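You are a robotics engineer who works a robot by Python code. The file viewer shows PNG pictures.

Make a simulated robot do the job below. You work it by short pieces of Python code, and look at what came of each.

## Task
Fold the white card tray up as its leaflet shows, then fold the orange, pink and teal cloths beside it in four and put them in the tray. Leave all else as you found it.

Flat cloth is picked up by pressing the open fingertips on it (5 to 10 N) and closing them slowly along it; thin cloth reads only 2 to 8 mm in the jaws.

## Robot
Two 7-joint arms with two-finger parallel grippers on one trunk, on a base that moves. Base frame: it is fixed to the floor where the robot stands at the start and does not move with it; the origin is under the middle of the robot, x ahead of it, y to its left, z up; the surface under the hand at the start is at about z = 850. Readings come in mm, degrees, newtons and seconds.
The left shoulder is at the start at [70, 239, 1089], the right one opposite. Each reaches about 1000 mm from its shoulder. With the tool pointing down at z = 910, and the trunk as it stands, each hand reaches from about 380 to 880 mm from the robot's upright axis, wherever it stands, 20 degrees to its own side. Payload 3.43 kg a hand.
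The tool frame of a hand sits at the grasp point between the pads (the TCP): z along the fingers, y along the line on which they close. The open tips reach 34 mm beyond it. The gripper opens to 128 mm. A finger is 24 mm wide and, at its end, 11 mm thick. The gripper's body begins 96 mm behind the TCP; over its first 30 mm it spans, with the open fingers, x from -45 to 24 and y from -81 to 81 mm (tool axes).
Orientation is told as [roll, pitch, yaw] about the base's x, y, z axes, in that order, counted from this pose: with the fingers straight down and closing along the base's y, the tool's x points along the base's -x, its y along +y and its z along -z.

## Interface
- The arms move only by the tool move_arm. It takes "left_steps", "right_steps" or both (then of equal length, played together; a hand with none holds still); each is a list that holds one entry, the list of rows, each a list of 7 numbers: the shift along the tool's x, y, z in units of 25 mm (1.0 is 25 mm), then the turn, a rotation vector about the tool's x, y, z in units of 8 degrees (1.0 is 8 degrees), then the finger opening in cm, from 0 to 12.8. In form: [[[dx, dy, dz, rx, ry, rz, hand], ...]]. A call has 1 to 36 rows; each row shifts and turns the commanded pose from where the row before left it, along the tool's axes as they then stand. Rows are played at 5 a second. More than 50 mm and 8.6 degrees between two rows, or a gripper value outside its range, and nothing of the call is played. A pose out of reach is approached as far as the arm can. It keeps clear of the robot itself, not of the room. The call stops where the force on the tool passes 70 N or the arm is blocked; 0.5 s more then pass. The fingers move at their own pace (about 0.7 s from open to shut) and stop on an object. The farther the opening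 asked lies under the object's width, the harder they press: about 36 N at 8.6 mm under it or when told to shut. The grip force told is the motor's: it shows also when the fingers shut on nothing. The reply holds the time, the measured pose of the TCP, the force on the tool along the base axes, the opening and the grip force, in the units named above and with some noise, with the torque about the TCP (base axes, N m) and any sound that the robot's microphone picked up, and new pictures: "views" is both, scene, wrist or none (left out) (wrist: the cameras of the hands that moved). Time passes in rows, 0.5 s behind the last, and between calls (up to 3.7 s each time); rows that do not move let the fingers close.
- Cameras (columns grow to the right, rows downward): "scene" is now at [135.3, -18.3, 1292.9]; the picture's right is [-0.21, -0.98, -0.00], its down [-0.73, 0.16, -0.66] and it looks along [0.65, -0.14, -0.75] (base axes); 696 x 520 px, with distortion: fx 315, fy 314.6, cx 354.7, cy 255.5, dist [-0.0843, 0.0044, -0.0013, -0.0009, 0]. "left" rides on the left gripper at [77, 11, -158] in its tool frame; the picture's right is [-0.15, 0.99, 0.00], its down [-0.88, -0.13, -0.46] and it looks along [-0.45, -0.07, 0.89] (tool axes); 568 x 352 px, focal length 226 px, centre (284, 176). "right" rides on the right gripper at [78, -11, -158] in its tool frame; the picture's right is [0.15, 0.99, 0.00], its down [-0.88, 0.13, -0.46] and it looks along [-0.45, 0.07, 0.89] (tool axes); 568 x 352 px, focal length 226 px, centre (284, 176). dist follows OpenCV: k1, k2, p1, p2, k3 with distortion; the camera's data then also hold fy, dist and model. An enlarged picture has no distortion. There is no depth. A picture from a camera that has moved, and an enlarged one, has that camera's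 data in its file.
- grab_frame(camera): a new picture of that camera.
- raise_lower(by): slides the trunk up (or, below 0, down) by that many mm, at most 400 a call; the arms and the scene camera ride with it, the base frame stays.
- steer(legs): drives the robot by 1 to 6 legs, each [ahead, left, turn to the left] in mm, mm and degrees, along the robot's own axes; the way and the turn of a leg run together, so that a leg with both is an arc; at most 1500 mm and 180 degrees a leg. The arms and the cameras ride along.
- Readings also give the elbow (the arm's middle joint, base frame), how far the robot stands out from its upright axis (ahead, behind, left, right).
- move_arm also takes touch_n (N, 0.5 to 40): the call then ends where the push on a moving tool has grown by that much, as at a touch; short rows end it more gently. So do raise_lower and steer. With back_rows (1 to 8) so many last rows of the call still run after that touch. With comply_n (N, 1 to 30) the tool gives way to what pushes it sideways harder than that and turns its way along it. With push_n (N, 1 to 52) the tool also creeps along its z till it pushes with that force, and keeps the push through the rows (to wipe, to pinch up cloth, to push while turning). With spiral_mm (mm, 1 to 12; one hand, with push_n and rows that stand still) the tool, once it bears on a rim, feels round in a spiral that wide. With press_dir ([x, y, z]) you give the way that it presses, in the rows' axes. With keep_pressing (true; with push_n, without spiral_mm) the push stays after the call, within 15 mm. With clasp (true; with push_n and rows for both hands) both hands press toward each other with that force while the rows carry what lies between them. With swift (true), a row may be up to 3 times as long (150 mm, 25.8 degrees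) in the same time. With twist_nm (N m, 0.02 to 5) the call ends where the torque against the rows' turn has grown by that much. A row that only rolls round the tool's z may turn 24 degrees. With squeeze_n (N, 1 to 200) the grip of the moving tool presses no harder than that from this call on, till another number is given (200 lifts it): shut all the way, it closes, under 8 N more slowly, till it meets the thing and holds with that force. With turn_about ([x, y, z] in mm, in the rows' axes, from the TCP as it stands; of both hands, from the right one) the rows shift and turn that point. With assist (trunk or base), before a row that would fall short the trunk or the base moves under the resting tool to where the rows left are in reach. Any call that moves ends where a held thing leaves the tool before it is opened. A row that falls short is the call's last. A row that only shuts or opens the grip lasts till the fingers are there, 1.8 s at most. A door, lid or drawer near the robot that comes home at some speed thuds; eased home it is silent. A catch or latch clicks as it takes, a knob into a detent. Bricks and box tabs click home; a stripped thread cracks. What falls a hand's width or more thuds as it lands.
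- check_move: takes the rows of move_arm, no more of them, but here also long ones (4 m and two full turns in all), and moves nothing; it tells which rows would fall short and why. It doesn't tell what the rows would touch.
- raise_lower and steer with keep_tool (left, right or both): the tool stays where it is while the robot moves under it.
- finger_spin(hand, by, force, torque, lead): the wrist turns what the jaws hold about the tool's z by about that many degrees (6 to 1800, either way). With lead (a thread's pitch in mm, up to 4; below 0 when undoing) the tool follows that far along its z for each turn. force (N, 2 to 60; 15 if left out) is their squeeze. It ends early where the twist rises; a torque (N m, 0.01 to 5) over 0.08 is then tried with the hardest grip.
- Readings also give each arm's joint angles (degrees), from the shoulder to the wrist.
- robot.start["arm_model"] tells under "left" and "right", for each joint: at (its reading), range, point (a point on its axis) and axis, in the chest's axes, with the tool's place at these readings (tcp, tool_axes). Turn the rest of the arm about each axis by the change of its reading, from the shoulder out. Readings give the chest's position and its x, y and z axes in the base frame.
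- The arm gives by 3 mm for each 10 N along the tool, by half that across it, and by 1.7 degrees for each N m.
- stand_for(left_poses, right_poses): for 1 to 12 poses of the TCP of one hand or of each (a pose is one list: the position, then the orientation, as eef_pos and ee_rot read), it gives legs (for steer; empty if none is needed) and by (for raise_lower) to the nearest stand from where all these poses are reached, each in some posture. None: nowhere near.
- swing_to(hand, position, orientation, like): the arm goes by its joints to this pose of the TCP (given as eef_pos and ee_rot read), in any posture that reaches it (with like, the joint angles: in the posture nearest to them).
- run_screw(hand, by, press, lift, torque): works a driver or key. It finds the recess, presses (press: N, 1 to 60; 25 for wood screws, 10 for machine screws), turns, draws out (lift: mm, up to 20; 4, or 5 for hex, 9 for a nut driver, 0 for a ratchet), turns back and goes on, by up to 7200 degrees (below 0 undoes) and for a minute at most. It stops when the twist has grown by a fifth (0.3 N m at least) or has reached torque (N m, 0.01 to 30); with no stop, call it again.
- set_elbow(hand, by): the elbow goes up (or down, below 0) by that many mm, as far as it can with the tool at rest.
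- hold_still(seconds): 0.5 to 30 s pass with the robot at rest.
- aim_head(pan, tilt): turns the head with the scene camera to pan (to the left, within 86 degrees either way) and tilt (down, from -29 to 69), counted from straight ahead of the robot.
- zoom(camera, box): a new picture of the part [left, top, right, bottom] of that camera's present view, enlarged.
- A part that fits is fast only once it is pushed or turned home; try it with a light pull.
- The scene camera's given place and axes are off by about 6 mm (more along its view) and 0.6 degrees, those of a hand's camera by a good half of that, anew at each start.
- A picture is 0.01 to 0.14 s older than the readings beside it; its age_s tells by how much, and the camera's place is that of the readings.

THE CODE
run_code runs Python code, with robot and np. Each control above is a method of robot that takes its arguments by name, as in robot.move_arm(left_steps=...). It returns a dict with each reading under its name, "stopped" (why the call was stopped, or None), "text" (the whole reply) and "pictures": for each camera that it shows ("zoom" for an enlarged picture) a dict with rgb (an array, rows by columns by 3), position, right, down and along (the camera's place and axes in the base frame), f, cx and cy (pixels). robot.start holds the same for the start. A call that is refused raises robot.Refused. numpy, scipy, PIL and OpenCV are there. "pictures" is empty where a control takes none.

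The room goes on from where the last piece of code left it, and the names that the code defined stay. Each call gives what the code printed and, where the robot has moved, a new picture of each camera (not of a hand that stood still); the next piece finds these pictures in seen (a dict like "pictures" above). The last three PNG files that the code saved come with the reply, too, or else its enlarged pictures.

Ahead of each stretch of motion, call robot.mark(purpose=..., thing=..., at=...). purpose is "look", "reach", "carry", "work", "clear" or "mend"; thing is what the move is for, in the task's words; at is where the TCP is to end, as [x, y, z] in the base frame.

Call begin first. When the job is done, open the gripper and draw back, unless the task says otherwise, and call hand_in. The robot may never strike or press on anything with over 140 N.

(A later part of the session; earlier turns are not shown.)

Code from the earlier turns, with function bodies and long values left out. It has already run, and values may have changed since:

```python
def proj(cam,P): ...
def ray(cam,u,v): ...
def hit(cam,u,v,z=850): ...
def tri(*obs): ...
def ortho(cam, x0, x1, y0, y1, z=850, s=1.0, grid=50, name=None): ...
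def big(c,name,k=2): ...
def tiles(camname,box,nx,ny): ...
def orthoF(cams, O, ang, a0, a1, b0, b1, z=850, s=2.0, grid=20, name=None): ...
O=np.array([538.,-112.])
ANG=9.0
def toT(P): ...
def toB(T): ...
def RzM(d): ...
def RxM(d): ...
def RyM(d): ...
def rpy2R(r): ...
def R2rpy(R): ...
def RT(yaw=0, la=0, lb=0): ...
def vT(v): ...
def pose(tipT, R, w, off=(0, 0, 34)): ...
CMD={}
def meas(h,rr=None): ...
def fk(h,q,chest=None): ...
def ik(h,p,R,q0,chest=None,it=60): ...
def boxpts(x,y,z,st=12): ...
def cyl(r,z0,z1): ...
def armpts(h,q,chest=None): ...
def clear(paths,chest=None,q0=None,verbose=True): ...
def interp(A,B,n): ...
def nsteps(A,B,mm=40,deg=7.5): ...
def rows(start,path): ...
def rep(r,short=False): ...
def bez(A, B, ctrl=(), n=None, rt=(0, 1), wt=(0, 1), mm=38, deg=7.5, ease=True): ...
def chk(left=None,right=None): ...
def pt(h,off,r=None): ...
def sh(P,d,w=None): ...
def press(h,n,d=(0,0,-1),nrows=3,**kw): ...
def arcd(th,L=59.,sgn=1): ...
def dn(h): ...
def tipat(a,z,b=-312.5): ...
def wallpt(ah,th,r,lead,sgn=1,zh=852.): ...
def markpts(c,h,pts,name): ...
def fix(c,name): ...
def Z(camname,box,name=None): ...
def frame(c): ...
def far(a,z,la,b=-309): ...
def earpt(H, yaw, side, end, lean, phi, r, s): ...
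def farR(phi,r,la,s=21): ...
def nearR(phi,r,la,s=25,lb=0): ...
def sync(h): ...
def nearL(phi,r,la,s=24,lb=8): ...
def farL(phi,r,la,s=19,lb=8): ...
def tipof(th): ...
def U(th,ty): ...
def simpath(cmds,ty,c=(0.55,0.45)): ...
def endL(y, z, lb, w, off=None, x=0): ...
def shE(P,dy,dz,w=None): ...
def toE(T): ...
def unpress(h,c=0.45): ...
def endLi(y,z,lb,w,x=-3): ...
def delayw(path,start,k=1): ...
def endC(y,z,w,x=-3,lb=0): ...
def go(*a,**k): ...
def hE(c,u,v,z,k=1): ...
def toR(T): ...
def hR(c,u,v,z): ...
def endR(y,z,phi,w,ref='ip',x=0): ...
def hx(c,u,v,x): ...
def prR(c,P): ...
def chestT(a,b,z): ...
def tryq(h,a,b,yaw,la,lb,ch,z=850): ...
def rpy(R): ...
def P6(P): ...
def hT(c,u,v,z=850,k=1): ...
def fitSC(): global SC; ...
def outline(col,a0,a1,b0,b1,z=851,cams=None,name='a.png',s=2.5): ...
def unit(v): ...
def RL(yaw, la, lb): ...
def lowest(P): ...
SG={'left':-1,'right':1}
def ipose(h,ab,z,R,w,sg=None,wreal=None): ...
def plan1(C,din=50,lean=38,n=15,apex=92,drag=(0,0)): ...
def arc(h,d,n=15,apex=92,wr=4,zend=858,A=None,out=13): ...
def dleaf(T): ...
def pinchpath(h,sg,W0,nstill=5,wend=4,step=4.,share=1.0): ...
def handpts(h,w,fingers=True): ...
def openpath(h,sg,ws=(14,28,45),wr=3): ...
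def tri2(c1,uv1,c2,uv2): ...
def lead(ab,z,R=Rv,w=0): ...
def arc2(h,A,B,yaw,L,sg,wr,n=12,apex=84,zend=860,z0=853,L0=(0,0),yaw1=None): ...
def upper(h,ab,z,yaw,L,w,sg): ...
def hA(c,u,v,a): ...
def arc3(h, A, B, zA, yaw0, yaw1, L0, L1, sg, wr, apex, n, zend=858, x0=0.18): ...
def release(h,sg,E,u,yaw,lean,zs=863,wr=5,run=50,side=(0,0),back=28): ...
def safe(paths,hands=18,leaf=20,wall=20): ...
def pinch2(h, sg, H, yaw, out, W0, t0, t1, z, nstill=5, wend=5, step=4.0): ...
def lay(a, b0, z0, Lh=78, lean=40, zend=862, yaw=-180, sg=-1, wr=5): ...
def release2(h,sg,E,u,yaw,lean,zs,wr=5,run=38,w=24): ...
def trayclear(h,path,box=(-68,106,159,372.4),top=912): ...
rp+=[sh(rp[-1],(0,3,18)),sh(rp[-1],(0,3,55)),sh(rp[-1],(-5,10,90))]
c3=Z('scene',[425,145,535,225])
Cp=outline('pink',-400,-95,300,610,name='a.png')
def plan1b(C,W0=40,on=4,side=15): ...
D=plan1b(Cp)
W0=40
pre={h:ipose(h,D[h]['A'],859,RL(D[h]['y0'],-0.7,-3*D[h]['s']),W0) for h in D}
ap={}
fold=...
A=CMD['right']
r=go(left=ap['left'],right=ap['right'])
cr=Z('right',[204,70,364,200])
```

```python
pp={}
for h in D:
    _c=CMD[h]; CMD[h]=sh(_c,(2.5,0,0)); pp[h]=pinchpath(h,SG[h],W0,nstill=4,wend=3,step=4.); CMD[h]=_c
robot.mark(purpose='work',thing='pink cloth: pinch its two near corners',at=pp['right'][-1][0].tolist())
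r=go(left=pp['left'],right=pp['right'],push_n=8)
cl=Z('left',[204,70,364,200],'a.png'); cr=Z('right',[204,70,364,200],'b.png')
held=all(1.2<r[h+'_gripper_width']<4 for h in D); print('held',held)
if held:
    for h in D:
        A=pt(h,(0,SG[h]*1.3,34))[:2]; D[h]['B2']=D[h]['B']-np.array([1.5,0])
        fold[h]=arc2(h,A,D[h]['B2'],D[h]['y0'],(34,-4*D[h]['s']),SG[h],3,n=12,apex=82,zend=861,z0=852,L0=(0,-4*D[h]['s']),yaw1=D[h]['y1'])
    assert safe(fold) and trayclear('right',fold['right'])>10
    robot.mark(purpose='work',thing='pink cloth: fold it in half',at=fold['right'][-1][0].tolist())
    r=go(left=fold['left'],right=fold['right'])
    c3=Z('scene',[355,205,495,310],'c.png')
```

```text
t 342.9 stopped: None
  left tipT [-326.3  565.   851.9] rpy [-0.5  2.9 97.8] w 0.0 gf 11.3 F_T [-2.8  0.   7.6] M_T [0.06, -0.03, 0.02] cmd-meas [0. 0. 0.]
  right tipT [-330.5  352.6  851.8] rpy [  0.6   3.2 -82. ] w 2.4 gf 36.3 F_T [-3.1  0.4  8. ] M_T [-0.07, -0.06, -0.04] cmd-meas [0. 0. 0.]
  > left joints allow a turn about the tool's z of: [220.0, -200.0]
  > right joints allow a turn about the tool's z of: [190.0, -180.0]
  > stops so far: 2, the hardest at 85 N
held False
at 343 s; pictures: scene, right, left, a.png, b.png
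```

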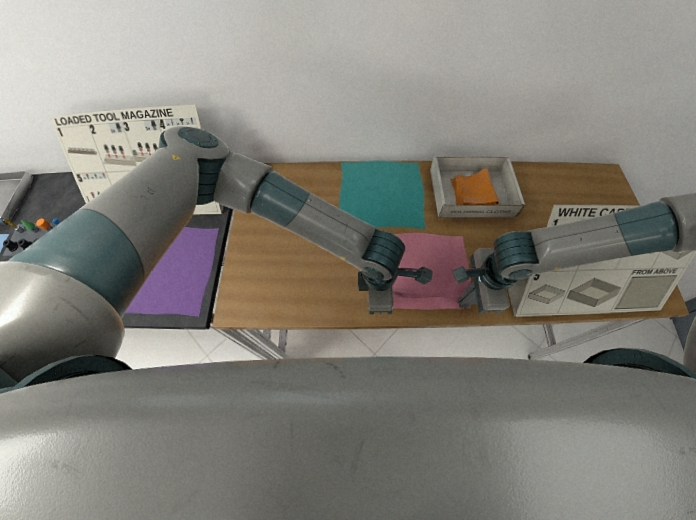

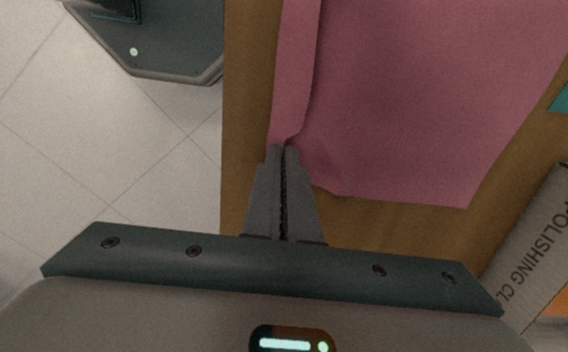

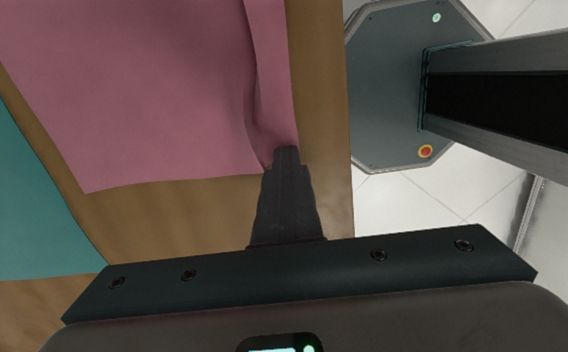

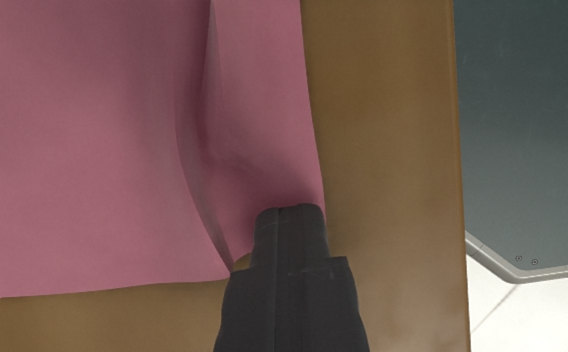

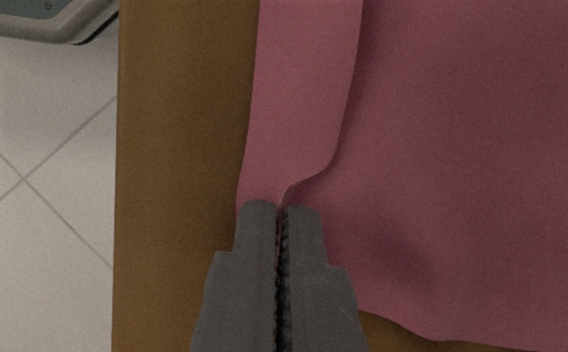

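```python
A=CMD['left']; W1=46
B=ipose('left',(-305,563),873,RL(89,0,3),W1)
lp=[sh(A,(0,0,8),w=0),sh(A,(-1,0,20),w=16),(B[0],B[1],W1)]
robot.mark(purpose='mend',thing='pink cloth: pinch its near left corner again',at=B[0].tolist())
r=go(left=lp)
cl=Z('left',[184,60,384,220],'a.png'); orthoF(cl,O,ANG,-390,-250,490,600,852,5,10,'b.png')
```

```text
t 343.9 stopped: None
  left tipT [-326.6  565.1  870.1] rpy [-0.6  2.8 97.9] w 46.2 gf 0.0 F_T [-0.3  0.6 -0.9] M_T [-0.08, -0.03, 0.01] cmd-meas [-1.  -1.5  2.8]
  right tipT [-329.8  352.5  851.8] rpy [  0.6   3.1 -82. ] w 2.4 gf 36.0 F_T [-2.8  0.4  7.6] M_T [-0.06, -0.09, -0.03] cmd-meas [-0.7  0.   0. ]
  > left joints allow a turn about the tool's z of: [220.0, -200.0]
  > stops so far: 2, the hardest at 85 N
at 344 s; pictures: scene, left, a.png, b.png
```

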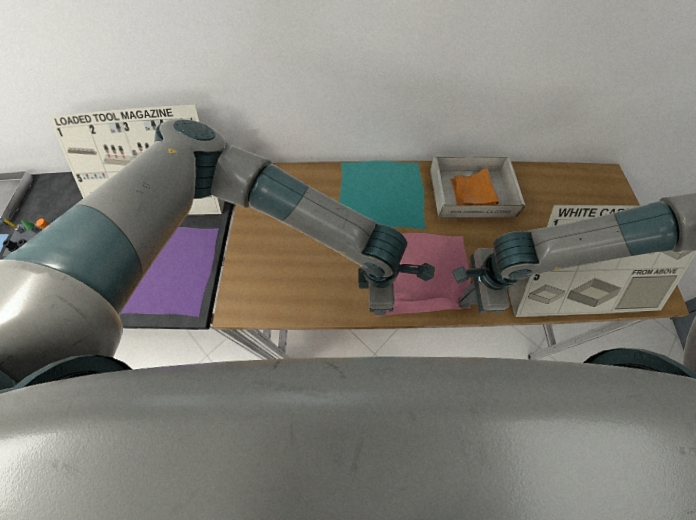

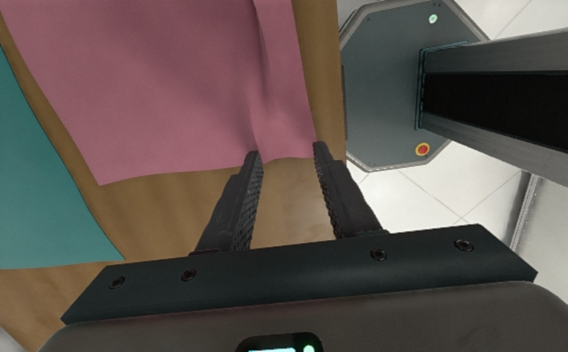

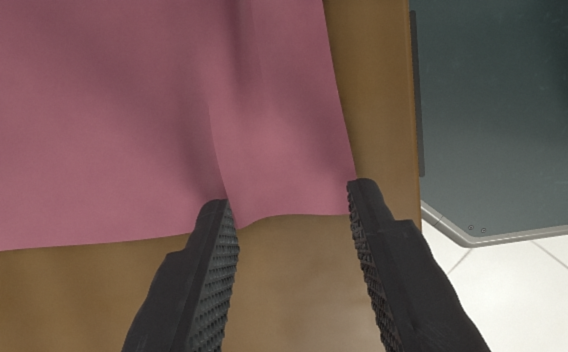

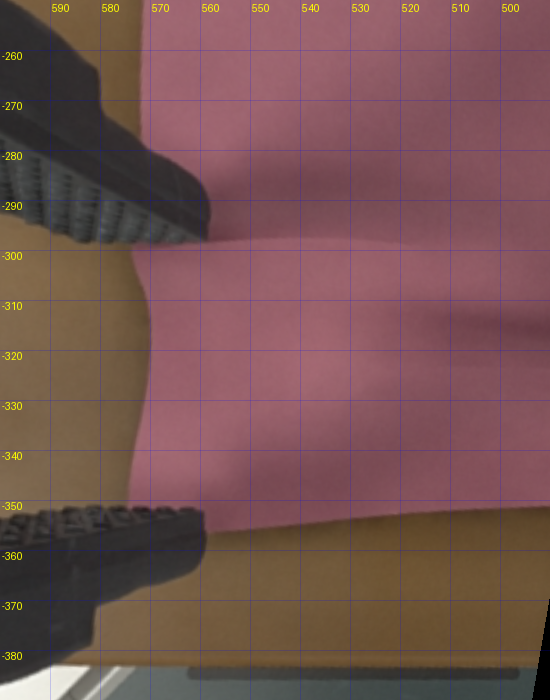

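```python
W1=42
B=ipose('left',(-310,555.5),858,RL(89,0.1,2),W1)
lp=bez(CMD['left'],B,ctrl=[toT(B[0])+np.array([0,0,10])],n=3)
HR=pt('right',(0,1.2,34)); BR=ipose('right',HR[:2],858,RL(-91.2,0,-7.5),0,wreal=2.4)
rp=interp(CMD['right'],BR,2)
assert safe({'left':lp,'right':rp},hands=12)
robot.mark(purpose='mend',thing='pink cloth: pinch its near left corner again',at=B[0].tolist())
r=go(left=lp,right=rp,show=False)
r=go(left=pinchpath('left',-1,W1,nstill=4,wend=3,step=4.),push_n=9)
cl=Z('left',[204,70,364,200],'a.png')
```

```text
{'left ik': (0, 2), 'left hand-leaf': (234, 2), 'left arm-leaf': (301, 2), 'left wall': (316, 0), 'left table': (8, 2), 'right ik': (0, 2), 'right hand-leaf': (49, 1), 'right arm-leaf': (83, 1), 'right wall': (406, 1), 'right table': (4, 0), 'hands': (25, 0)}
left q [  67.9    4.3 -116.7  107.5 -121.7   70.2   22.9] elbow T [-229.6  865.  1247.5]
right q [  70.    56.1 -122.9  124.4 -131.3   51.9   -5.7] elbow T [-384.4   43.2 1316.1]
3 rows: every row is in reach
t 348.7 stopped: None
  left tipT [-311.8  555.6  851.8] rpy [ 0.1  2.2 97.9] w 1.9 gf 36.1 F_T [-3.1 -0.9  9.4] M_T [0.14, 0.04, 0.04] cmd-meas [0. 0. 0.]
  right tipT [-329.2  351.3  855.1] rpy [ -0.1   7.2 -82.5] w 2.4 gf 35.7 F_T [-0.8  1.  -0.1] M_T [-0.1, -0.19, -0.03] cmd-meas [-0.6  1.   2.9]
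  > left joints allow a turn about the tool's z of: [210.0, -200.0]
  > stops so far: 2, the hardest at 85 N
at 349 s; pictures: scene, right, left, a.png
```

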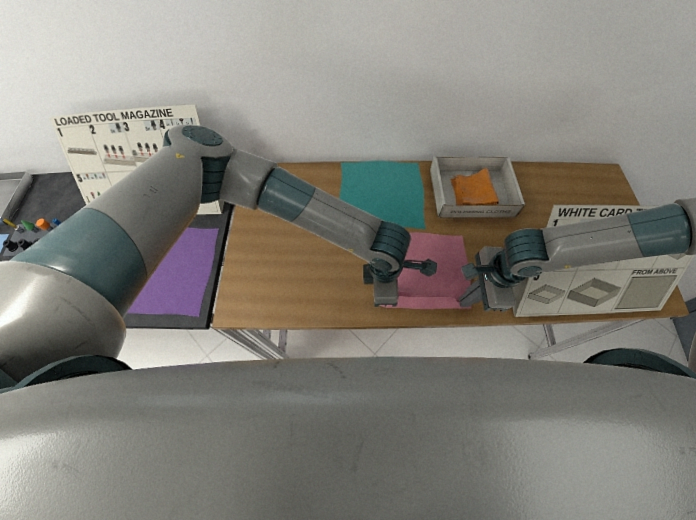

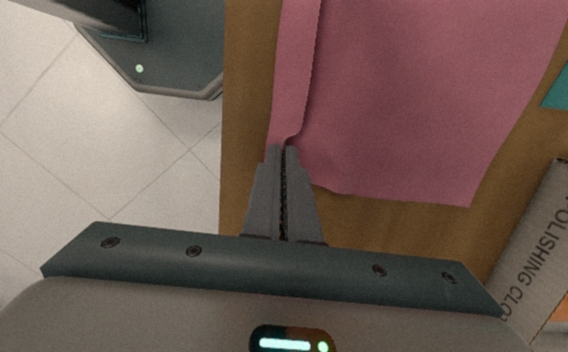

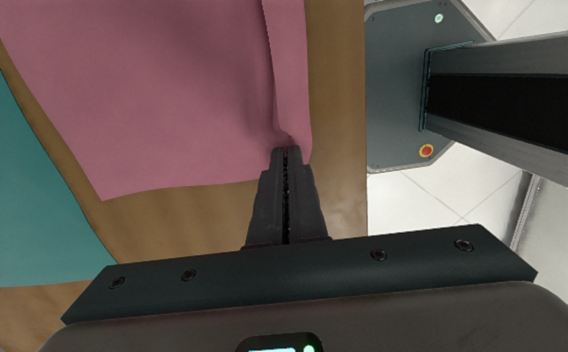

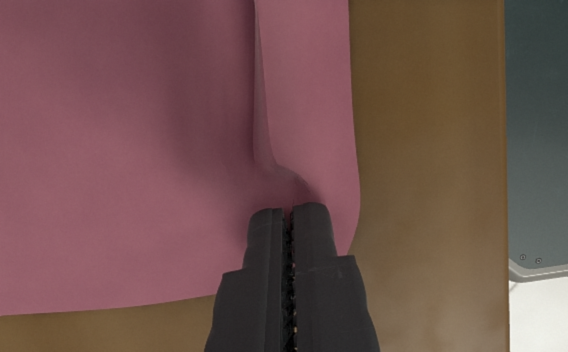

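```python
cl=frame('left'); cr=frame('right'); FL=hT(cl,103,200,851.5)[:2]; FR=hT(cr,471,207,851.5)[:2]; print(FL,FR)
Bs={'left':FL+np.array([-46,-19]),'right':FR+np.array([-40,18])}
L0s={'left':(0,2),'right':(0,-7.5)}
for h in D:
    A=pt(h,(0,SG[h]*1.3,34))[:2]
    fold[h]=arc2(h,A,Bs[h],D[h]['y0'],(34,-5*D[h]['s']),SG[h],3,n=12,apex=82,zend=862,z0=854,L0=L0s[h],yaw1=D[h]['y1'])
print([round(np.linalg.norm((a[0]+a[1][:,2]*34)-(b[0]+b[1][:,2]*34))) for a,b in zip(fold['left'],fold['right'])])
assert safe(fold,hands=10) and trayclear('right',fold['right'])>10
robot.mark(purpose='work',thing='pink cloth: fold it in half',at=fold['right'][-1][0].tolist())
r=go(left=fold['left'],right=fold['right'])
c3=Z('scene',[355,205,495,310],'c.png')
```

```text
[-121.2  569.1] [-129.5  320.9]
[205, 206, 206, 207, 207, 208, 209, 209, 210, 211, 211, 211]
{'left ik': (0, 11), 'left hand-leaf': (225, 4), 'left arm-leaf': (293, 2), 'left wall': (102, 11), 'left table': (13, 11), 'right ik': (0, 11), 'right hand-leaf': (46, 5), 'right arm-leaf': (53, 10), 'right wall': (105, 11), 'right table': (13, 11), 'hands': (25, 3)}
left q [  64.6   -7.  -100.7   36.5  -71.8   86.8  -50. ] elbow T [-244.6  777.8 1236.6]
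right q [  73.2   30.1 -116.7   61.9  -64.1   79.9  -64.2] elbow T [-259.6  193.3 1297. ]
12 rows: every row is in reach
tray clearance 29
t 351.7 stopped: None
  left tipT [-166.2  548.6  868. ] rpy [33.6  5.7 99.8] w 1.9 gf 36.0 F_T [ 0.2 -2.3  0.1] M_T [-0.24, 0.05, 0.16] cmd-meas [-2.   1.3  1.9]
  right tipT [-169.7  338.4  867.5] rpy [-34.2   4.5 -83.8] w 2.4 gf 35.4 F_T [-0.3  5.1  0.5] M_T [-0.27, -0.16, 0.1] cmd-meas [-1.   0.7  2.4]
  > left joints allow a turn about the tool's z of: [120.0, -220.0]
  > right joints allow a turn about the tool's z of: [240.0, -110.0]
  > stops so far: 2, the hardest at 85 N
at 352 s; pictures: scene, right, left, c.png
```

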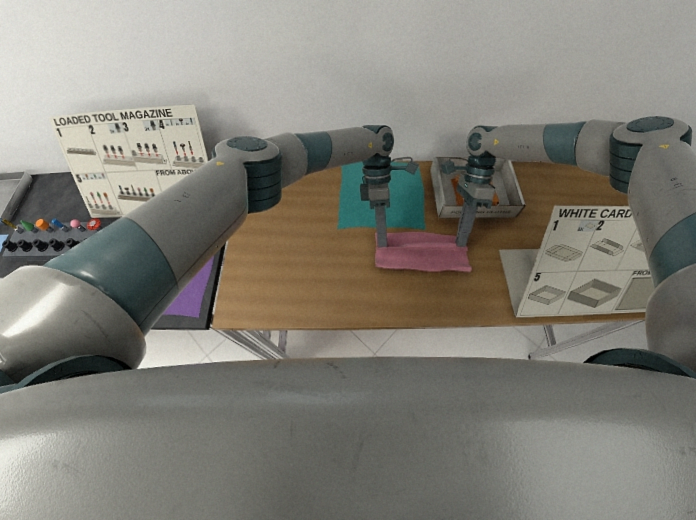

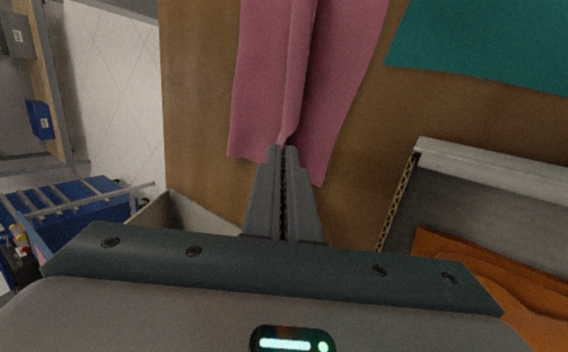

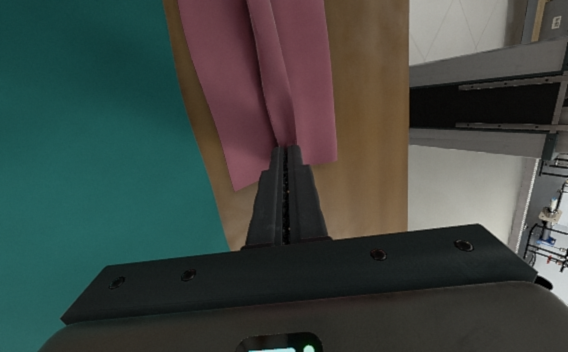

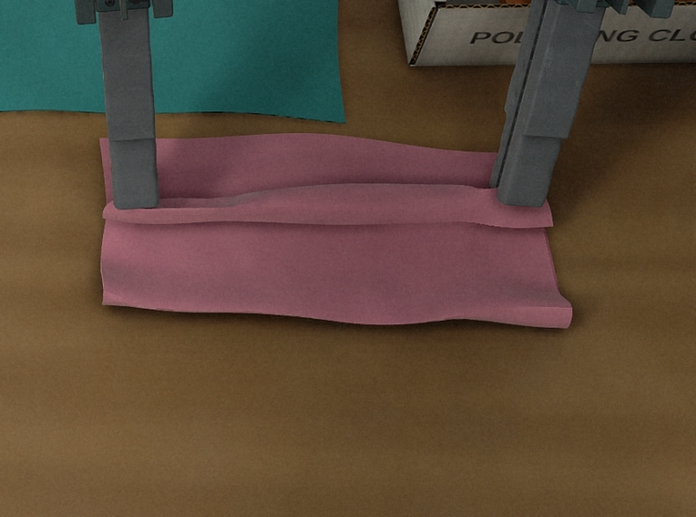

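```python
def release(h,sg,E,u,yaw,lean,zs=863,wr=5,run=50,side=(0,0),back=28,wend=40):
    E=np.asarray(E,float);u=np.asarray(u,float); side=np.asarray(side,float)
    p=openpath(h,sg,ws=(18,36),wr=wr); k=back/28; ls=[max(0,lean-7*i) for i in range(1,6)]
    for d,z,l,w in((-28*k,zs+19,ls[0],38),(-29*k,zs+15,ls[1],40),(-28*k,zs+10,ls[2],40),(-24*k,zs+5,ls[3],40),(-15*k,zs+2,ls[4],40),(-3,zs+1,0,40),(12,zs,0,(40+wend)/2),(27,zs,0,wend),(run,zs+1,0,wend)):
        P=upper(h,E+u*d,z,yaw,u*l+side,w,sg); lo=lowest(P)
        if lo<zs-2: P=sh(P,(0,0,zs-2-lo))
        p.append(P)
    return p
lp=release('left',-1,Bs['left'],unit([1,-0.02]),88.8,34,zs=864,wr=3,side=(0,5),back=31,run=42,wend=26); rp=release('right',1,Bs['right'],unit([1,-0.02]),-91.2,34,zs=864,wr=3,side=(0,-5),back=31,run=40,wend=26)
lp+=[sh(lp[-1],(2,0,16)),sh(lp[-1],(0,12,50))]; rp+=[sh(rp[-1],(0,0,16)),sh(rp[-1],(-8,0,50))]
assert safe({'left':lp,'right':rp}) and trayclear('right',rp)>8
robot.mark(purpose='clear',thing='pink cloth: let go and stroke the hem flat',at=rp[-1][0].tolist())
r=go(left=lp,right=rp)
C2=outline('pink',-270,-95,300,600,z=854,name='a.png',s=3.3)
```

```text
{'left ik': (0, 12), 'left hand-leaf': (230, 6), 'left arm-leaf': (295, 6), 'left wall': (109, 0), 'left table': (12, 1), 'right ik': (0, 12), 'right hand-leaf': (42, 6), 'right arm-leaf': (26, 6), 'right wall': (111, 0), 'right table': (12, 0), 'hands': (32, 2)}
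left q [  76.7    7.  -108.6   81.3  -99.8   63.5  -12.9] elbow T [-204.3  883.1 1313.3]
right q [  84.5   45.2 -120.6   98.2  -96.8   52.4  -33.8] elbow T [-302.7   98.8 1374.2]
13 rows: every row is in reach
tray clearance 7
Traceback (most recent call last):
  File "code173", line 11, in <module>
    assert safe({'left':lp,'right':rp}) and trayclear('right',rp)>8
           ^^^^^^^^^^^^^^^^^^^^^^^^^^^^^^^^^^^^^^^^^^^^^^^^^^^^^^^^
AssertionError
at 352 s; pictures: scene
```

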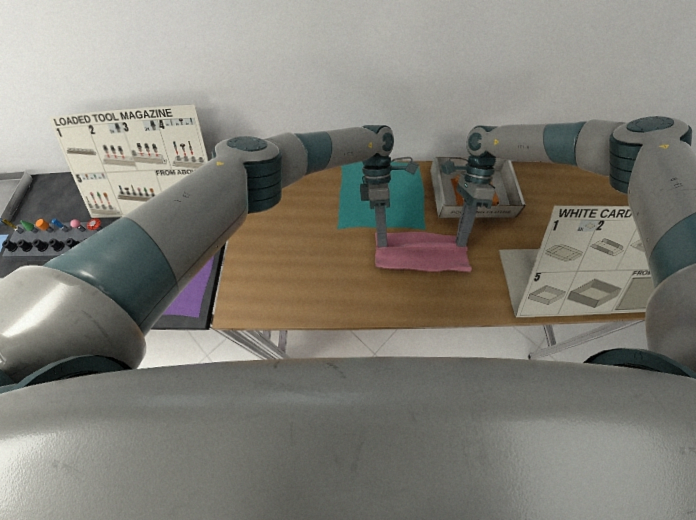

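```python
def releaseS(h,sg,E,u,yaw,lean,s0,s1,**k):
    a=release(h,sg,E,u,yaw,lean,side=(0,s0),**k); b=release(h,sg,E,u,yaw,lean,side=(0,s1),**k)
    c=release(h,sg,E,u,yaw,lean,side=(0,(2*s0+s1)/3),**k); d=release(h,sg,E,u,yaw,lean,side=(0,(s0+2*s1)/3),**k)
    return a[:2]+[c[2],d[3]]+b[4:]
lp=releaseS('left',-1,Bs['left'],unit([1,-0.02]),88.8,34,5,11,zs=865,wr=3,back=31,run=42,wend=26); rp=releaseS('right',1,Bs['right'],unit([1,-0.02]),-91.2,34,-5,2,zs=864,wr=3,back=31,run=39,wend=26)
lp+=[sh(lp[-1],(2,0,16)),sh(lp[-1],(0,12,50))]; rp+=[sh(rp[-1],(0,0,16)),sh(rp[-1],(-8,0,50))]
print([max(nsteps(a,b,49,8.5) for a,b in zip([CMD[h]]+p,p)) for h,p in(('left',lp),('right',rp))])
assert safe({'left':lp,'right':rp}) and trayclear('right',rp)>5
robot.mark(purpose='clear',thing='pink cloth: let go and stroke the hem flat',at=rp[-1][0].tolist())
r=go(left=lp,right=rp)
C2=outline('pink',-270,-95,300,600,z=854,name='a.png',s=3.3)
```

```text
[1, 1]
{'left ik': (0, 12), 'left hand-leaf': (248, 2), 'left arm-leaf': (302, 4), 'left wall': (109, 0), 'left table': (12, 1), 'right ik': (0, 12), 'right hand-leaf': (56, 1), 'right arm-leaf': (46, 6), 'right wall': (111, 0), 'right table': (12, 0), 'hands': (31, 4)}
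left q [  75.2   10.9 -106.5   84.1 -100.7   59.1  -14.5] elbow T [-209.2  912.1 1304.3]
right q [  86.7   41.  -124.1   99.2 -100.9   56.6  -26.2] elbow T [-281.8  122.5 1383.4]
13 rows: every row is in reach
tray clearance 8
t 355.5 stopped: None
  left tipT [-110.9  561.5  914.2] rpy [-0.4 10.7 97.8] w 25.9 gf 0.0 F_T [-0.3  0.1 -0.2] M_T [-0.01, -0.03, 0.05] cmd-meas [-1.1 -0.4  1.8]
  right tipT [-124.6  335.4  913.9] rpy [  0.3  -2.2 -82.5] w 26.5 gf 0.0 F_T [0.4 0.  0.3] M_T [0.0, 0.07, -0.02] cmd-meas [-0.7  2.3  1.1]
  > left joints allow a turn about the tool's z of: [150.0, -190.0]
  > right joints allow a turn about the tool's z of: [200.0, -140.0]
  > stops so far: 2, the hardest at 85 N
pink {'FL': [-120.6, 568.6], 'FR': [-135.5, 323.8], 'NL': [-226.4, 571.4], 'NR': [-242.7, 324.4]} area cm2 280
at 356 s; pictures: scene, right, left, a.png
```

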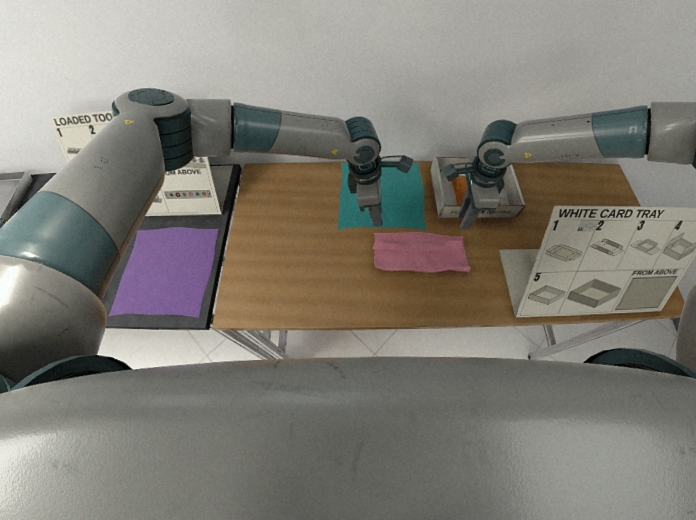

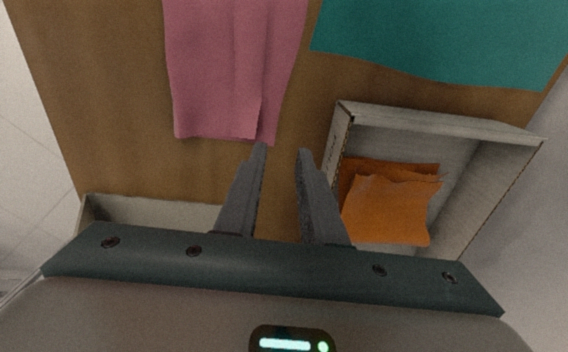

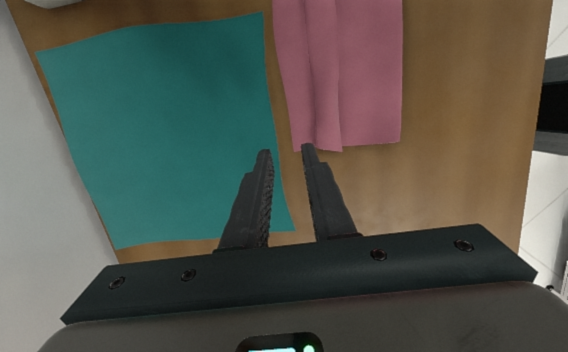

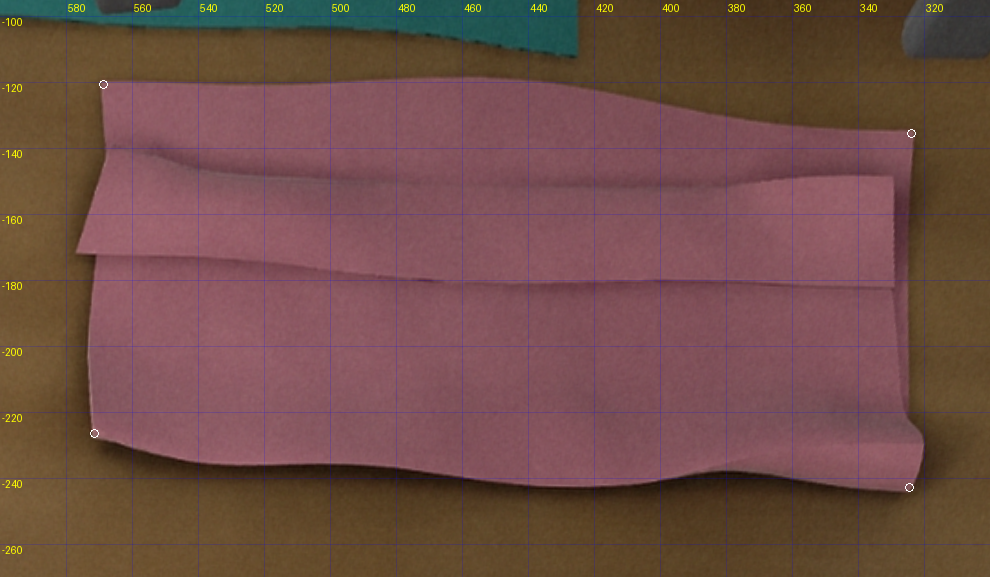

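```python
cl=Z('left',[265,60,415,165]); cr=Z('right',[160,60,310,160]); cs=Z('scene',[366,222,480,280])
big(cl,'a.png',1);big(cr,'b.png',1);big(cs,'c.png',1)
cl0=frame('left');cr0=frame('right')
def uvS(a,b): return proj(cs,toB([a,b,854]))
print('left hem corner',tri2(cl0,(342,151),cs,uvS(-171.5,577)),'right hem corner',tri2(cr0,(229,137),cs,uvS(-182,329.5)),'right fold',tri2(cr0,(258,138),cs,uvS(-149,329.5)))
```

```text
left hem corner [-171.5  576.2  853.3] right hem corner [-183.5  329.3  857.3] right fold [-150.9  330.8  857.4]
at 356 s; pictures: a.png, b.png, c.png
```

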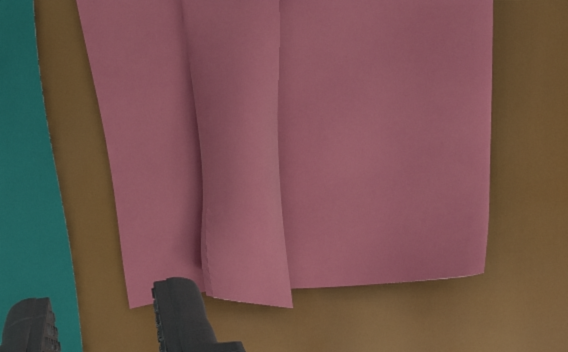

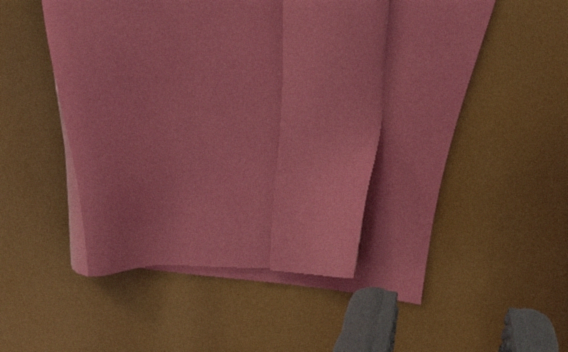

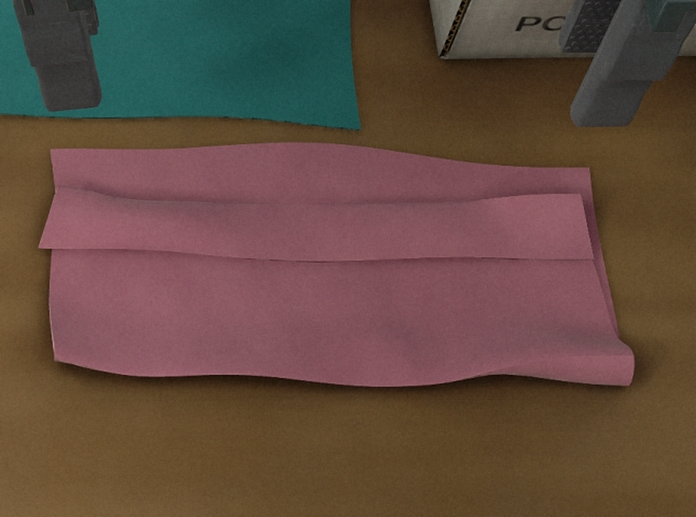

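```python
def heel(h,ab,z,yaw,L):
    return pose([ab[0],ab[1],z],RL(yaw,*L),0,(0,-SG[h]*9,34))
HP={'left':((-166,541),103,(-16,3)),'right':((-176,358),-77,(-16,0))}
tp={h:heel(h,HP[h][0],862,HP[h][1],HP[h][2]) for h in HP}
ap={h:bez(CMD[h],tp[h],ctrl=[toT(tp[h][0])+np.array([0,0,35])],n=6,wt=(0,0.6),rt=(0,0.8)) for h in HP}
dr={h:[tp[h]]*4+[sh(tp[h],(d,0,0)) for d in(4,9,14,19,24)] for h in HP}
assert safe({h:ap[h]+dr[h]+[sh(tp[h],(64,0,-6))] for h in HP},hands=10); trayclear('right',[sh(tp['right'],(64,0,-6))])
robot.mark(purpose='mend',thing='pink cloth: roll its hem open',at=sh(tp['right'],(60,0,-7))[0].tolist())
r=go(left=ap['left'],right=ap['right'],show=False)
r=go(left=dr['left'],right=dr['right'],push_n=2.5)
cs=Z('scene',[366,222,480,280]); cl=Z('left',[184,40,384,220]); cr=Z('right',[184,40,384,220])
```

```text
{'left ik': (0, 15), 'left hand-leaf': (212, 13), 'left arm-leaf': (275, 11), 'left wall': (205, 0), 'left table': (4, 15), 'right ik': (0, 15), 'right hand-leaf': (66, 15), 'right arm-leaf': (36, 15), 'right wall': (212, 15), 'right table': (5, 15), 'hands': (3, 2)}
left q [  70.9    3.  -112.8   81.5 -125.2   61.8   17.5] elbow T [-218.2  854.7 1269.7]
right q [  77.7   40.8 -123.4  101.8 -131.7   49.1  -19.1] elbow T [-291.3  123.9 1332. ]
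16 rows: every row is in reach
Traceback (most recent call last):
  File "code176", line 7, in <module>
    assert safe({h:ap[h]+dr[h]+[sh(tp[h],(64,0,-6))] for h in HP},hands=10); trayclear('right',[sh(tp['right'],(64,0,-6))])
           ~~~~^^^^^^^^^^^^^^^^^^^^^^^^^^^^^^^^^^^^^^^^^^^^^^^^^^^^^^^^^^^^
AssertionError
at 356 s; pictures: scene
```

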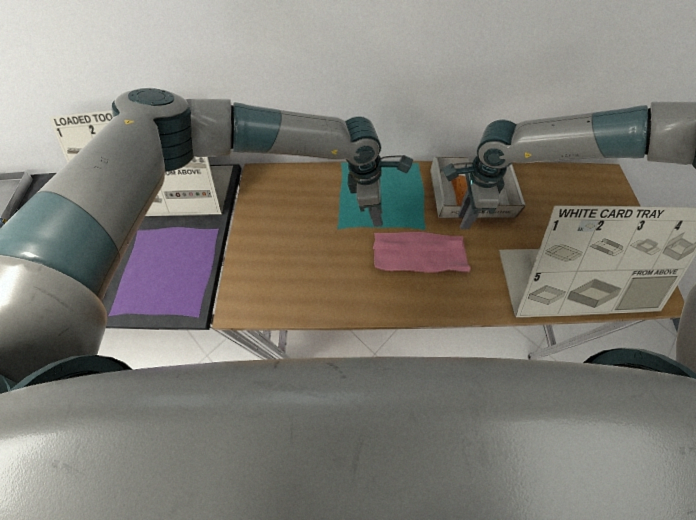

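```python
HP={'left':((-166,546),98,(-16,9)),'right':((-176,353),-82,(-16,0))}
tp={h:heel(h,HP[h][0],863,HP[h][1],HP[h][2]) for h in HP}
ap={h:bez(CMD[h],tp[h],ctrl=[toT(tp[h][0])+np.array([0,0,35])],n=6,wt=(0,0.6),rt=(0,0.8)) for h in HP}
dr={h:[tp[h]]*4+[sh(tp[h],(d,0,0)) for d in(4,9,14,19,24)] for h in HP}
assert safe({h:ap[h]+dr[h]+[sh(tp[h],(64,0,-6))] for h in HP},hands=12); trayclear('right',[sh(tp['right'],(64,0,-6))])
robot.mark(purpose='mend',thing='pink cloth: roll its hem open',at=sh(tp['right'],(60,0,-7))[0].tolist())
r=go(left=ap['left'],right=ap['right'],show=False)
r=go(left=dr['left'],right=dr['right'],push_n=2.5)
cs=Z('scene',[366,222,480,280]); cl=Z('left',[184,40,384,220]); cr=Z('right',[184,40,384,220])
```

```text
{'left ik': (0, 15), 'left hand-leaf': (237, 14), 'left arm-leaf': (302, 5), 'left wall': (205, 0), 'left table': (4, 15), 'right ik': (0, 15), 'right hand-leaf': (66, 4), 'right arm-leaf': (33, 15), 'right wall': (214, 15), 'right table': (6, 15), 'hands': (11, 15)}
left q [  70.3    7.4 -112.    85.  -127.6   56.2   13. ] elbow T [-220.   887.  1266.7]
right q [  77.3   41.8 -122.5  101.8 -131.6   49.2  -15.3] elbow T [-295.9  118.5 1330.9]
16 rows: every row is in reach
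Traceback (most recent call last):
  File "code177", line 5, in <module>
    assert safe({h:ap[h]+dr[h]+[sh(tp[h],(64,0,-6))] for h in HP},hands=12); trayclear('right',[sh(tp['right'],(64,0,-6))])
           ~~~~^^^^^^^^^^^^^^^^^^^^^^^^^^^^^^^^^^^^^^^^^^^^^^^^^^^^^^^^^^^^
AssertionError
at 356 s; pictures: scene
```

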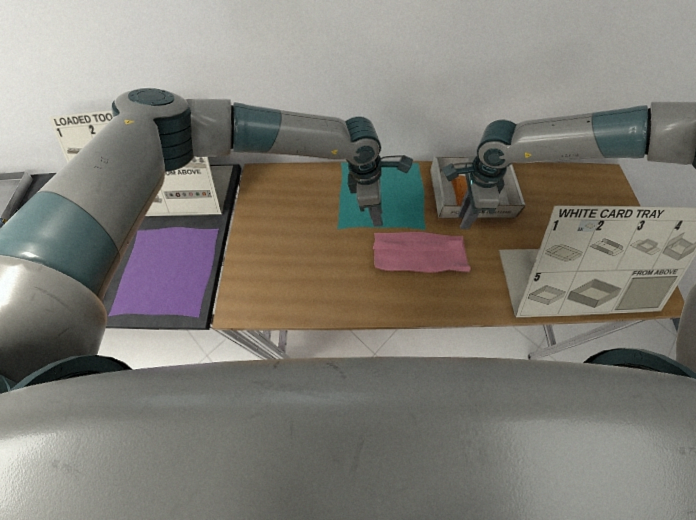

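```python
HP={'left':((-166,546),98,(-16,12)),'right':((-176,353),-82,(-16,0))}
tp={h:heel(h,HP[h][0],863,HP[h][1],HP[h][2]) for h in HP}
ap={h:bez(CMD[h],tp[h],ctrl=[toT(tp[h][0])+np.array([0,0,35])],n=6,wt=(0,0.6),rt=(0,0.8)) for h in HP}
dr={h:[tp[h]]*4+[sh(tp[h],(d,0,0)) for d in(4,9,14,19,24)] for h in HP}
assert safe({h:ap[h]+dr[h]+[sh(tp[h],(64,0,-6))] for h in HP},hands=14); trayclear('right',[sh(tp['right'],(64,0,-6))])
robot.mark(purpose='mend',thing='pink cloth: roll its hem open',at=sh(tp['right'],(60,0,-7))[0].tolist())
r=go(left=ap['left'],right=ap['right'],show=False)
r=go(left=dr['left'],right=dr['right'],push_n=2.5)
cs=Z('scene',[366,222,480,280]); cl=Z('left',[184,40,384,220]); cr=Z('right',[184,40,384,220])
```

```text
{'left ik': (0, 15), 'left hand-leaf': (247, 4), 'left arm-leaf': (299, 10), 'left wall': (205, 0), 'left table': (4, 15), 'right ik': (0, 15), 'right hand-leaf': (66, 4), 'right arm-leaf': (33, 15), 'right wall': (214, 15), 'right table': (6, 15), 'hands': (21, 4)}
left q [  69.6    9.3 -111.2   86.1 -128.9   53.5   12.8] elbow T [-222.8  901.1 1262.3]
right q [  77.3   41.8 -122.5  101.8 -131.6   49.2  -15.3] elbow T [-295.9  118.5 1330.9]
16 rows: every row is in reach
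tray clearance 12
t 360.5 stopped: None
  left tipT [-130.2  546.7  858.9] rpy [-14.5  14.  105.1] w 0.0 gf 28.5 F_T [-1.3 -0.7  0.4] M_T [0.15, -0.16, 0.09] cmd-meas [0. 0. 0.]
  right tipT [-140.3  351.8  857.6] rpy [ 16.1  -2.5 -73.6] w 0.0 gf 28.3 F_T [-0.1 -1.5  0.6] M_T [0.27, 0.01, 0.07] cmd-meas [0. 0. 0.]
  > left joints allow a turn about the tool's z of: [220.0, -200.0]
  > right joints allow a turn about the tool's z of: [250.0, -180.0]
  > stops so far: 2, the hardest at 85 N
at 361 s; pictures: scene, right, left, 820_zoom.png, 821_zoom.png, 822_zoom.png
```

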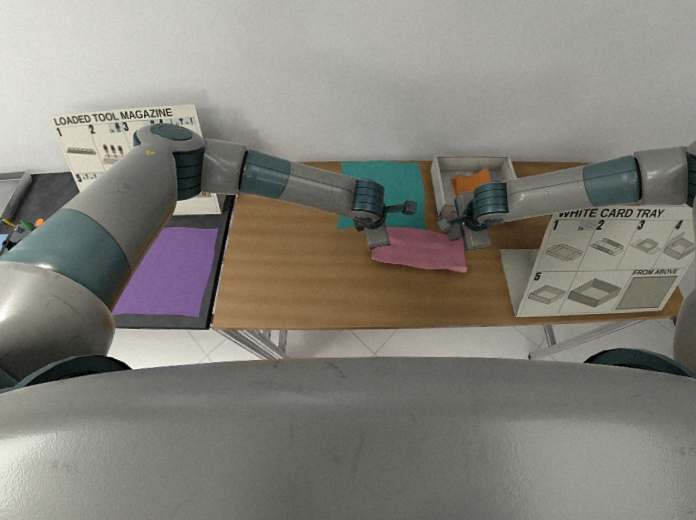

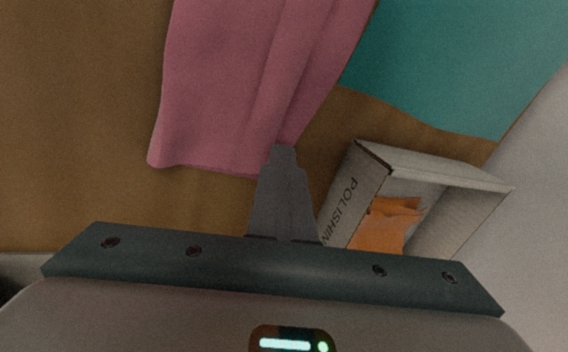

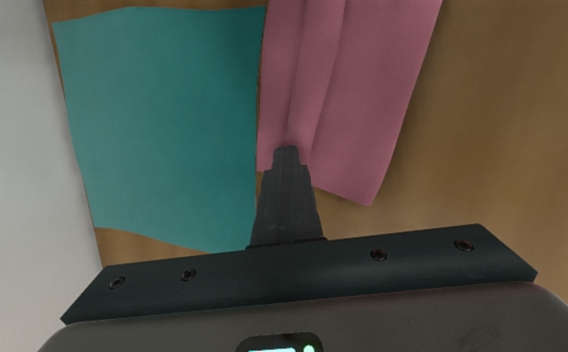

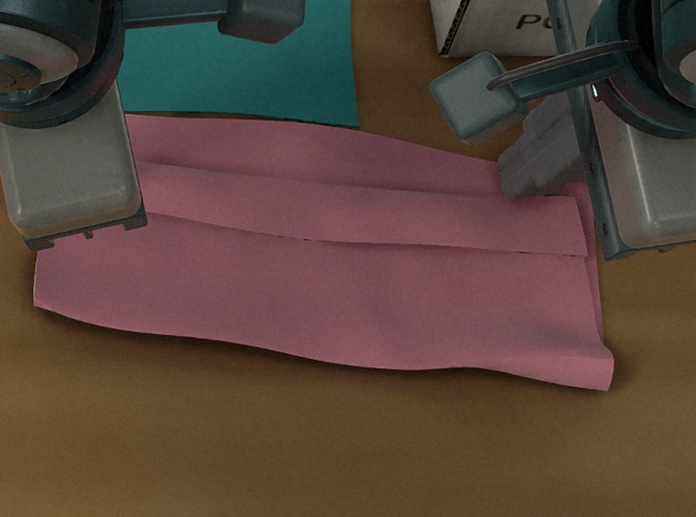

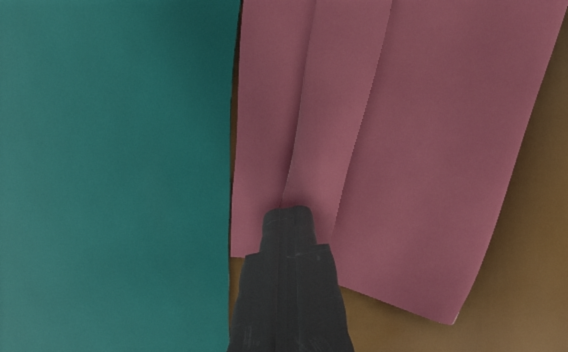

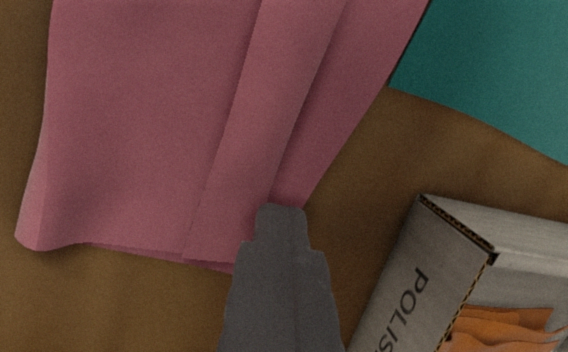

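```python
C2=outline('pink',-270,-85,300,600,z=854,name='a.png',s=3.3)
AN=heel('left',(-212,462),862,90,(-12,28)); AN=sh(AN,(0,0,858-lowest((AN[0],AN[1],-2))))
def toe(h,ab,z,yaw,L): return pose([ab[0],ab[1],z],RL(yaw,*L),0,(0,SG[h]*9,34))
SK=toe('right',(-166,448),862,-94,(14,0))
lp=bez(CMD['left'],AN,ctrl=[toT(CMD['left'][0])+np.array([0,0,35]),toT(AN[0])+np.array([0,0,35])],n=8)
rp=bez(CMD['right'],SK,ctrl=[toT(CMD['right'][0])+np.array([0,0,40]),toT(SK[0])+np.array([0,0,35])],n=8,rt=(0,0.7))
print(safe({'left':lp,'right':rp+[sh(SK,(d,0,-7)) for d in(10,30,62)]})); trayclear('right',rp+[sh(SK,(62,0,-7))])
```

```text
pink {'FL': [-103.0, 533.5], 'FR': [-142.7, 325.9], 'NL': [-200.6, 578.9], 'NR': [-245.8, 334.4]} area cm2 246
{'left ik': (0, 10), 'left hand-leaf': (217, 5), 'left arm-leaf': (298, 10), 'left wall': (244, 0), 'left table': (8, 10), 'right ik': (0, 10), 'right hand-leaf': (70, 0), 'right arm-leaf': (40, 0), 'right wall': (142, 10), 'right table': (4, 8), 'hands': (3, 2)}
left q [  63.2    9.7 -109.6   97.3 -141.7   47.    18.4] elbow T [-243.8  903.9 1218.7]
right q [  76.    23.5 -116.3   74.2  -82.4   64.8  -37.1] elbow T [-232.9  239.2 1309.2]
11 rows: every row is in reach
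False
tray clearance 52
at 361 s; pictures: scene, a.png
```

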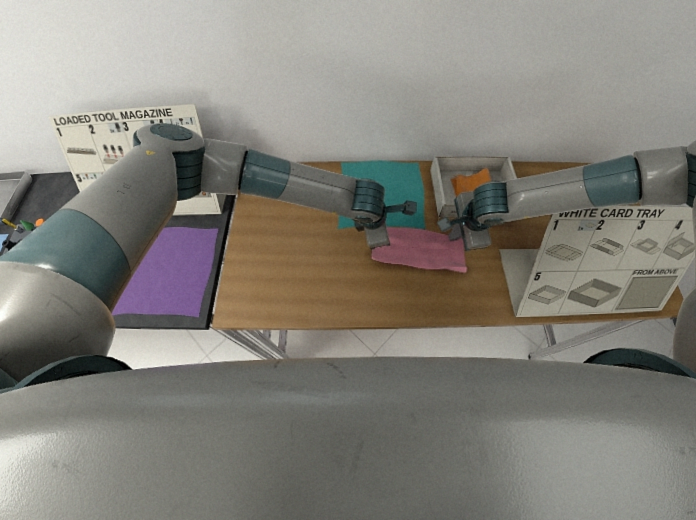

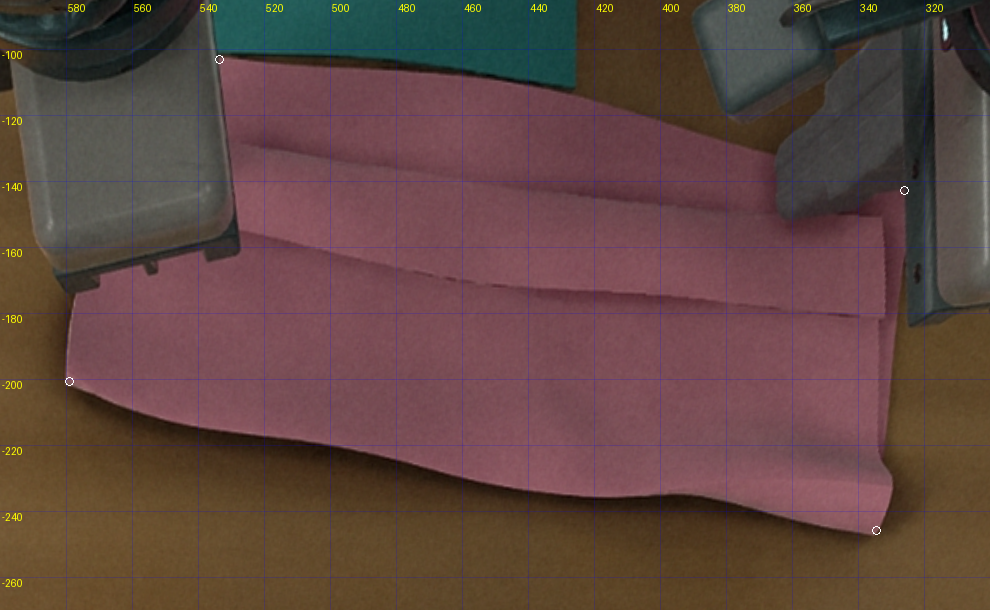

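```python
tl_=toT(CMD['left'][0]); tr_=toT(CMD['right'][0])
lp=bez(CMD['left'],AN,ctrl=[tl_+np.array([-20,25,45]),toT(AN[0])+np.array([0,45,40])],n=9,rt=(0,0.45))
rp=bez(CMD['right'],SK,ctrl=[tr_+np.array([0,0,45]),toT(SK[0])+np.array([0,-45,45])],n=9,rt=(0,0.55))
assert safe({'left':lp,'right':rp+[sh(SK,(d,0,-7)) for d in(10,30,62)]},hands=12); trayclear('right',rp+[sh(SK,(62,0,-7))])
robot.mark(purpose='mend',thing='pink cloth: hold it down and roll its hem open',at=SK[0].tolist())
r=go(left=lp,right=rp,show=False)
r=press('left',10,nrows=4)
cs=Z('scene',[366,222,480,280]); cr=Z('right',[184,40,384,220])
```

```text
{'left ik': (0, 11), 'left hand-leaf': (219, 8), 'left arm-leaf': (295, 5), 'left wall': (247, 0), 'left table': (8, 11), 'right ik': (0, 11), 'right hand-leaf': (69, 0), 'right arm-leaf': (40, 0), 'right wall': (142, 11), 'right table': (4, 9), 'hands': (8, 8)}
left q [  62.5    9.9 -108.7   97.3 -141.6   47.5   17.5] elbow T [-246.   905.4 1214.9]
right q [  76.5   23.3 -117.4   74.2  -81.6   64.1  -37.3] elbow T [-231.6  240.7 1312.1]
12 rows: every row is in reach
Traceback (most recent call last):
  File "code180", line 4, in <module>
    assert safe({'left':lp,'right':rp+[sh(SK,(d,0,-7)) for d in(10,30,62)]},hands=12); trayclear('right',rp+[sh(SK,(62,0,-7))])
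           ~~~~^^^^^^^^^^^^^^^^^^^^^^^^^^^^^^^^^^^^^^^^^^^^^^^^^^^^^^^^^^^^^^^^^^^^^^
AssertionError
at 361 s; pictures: scene
```

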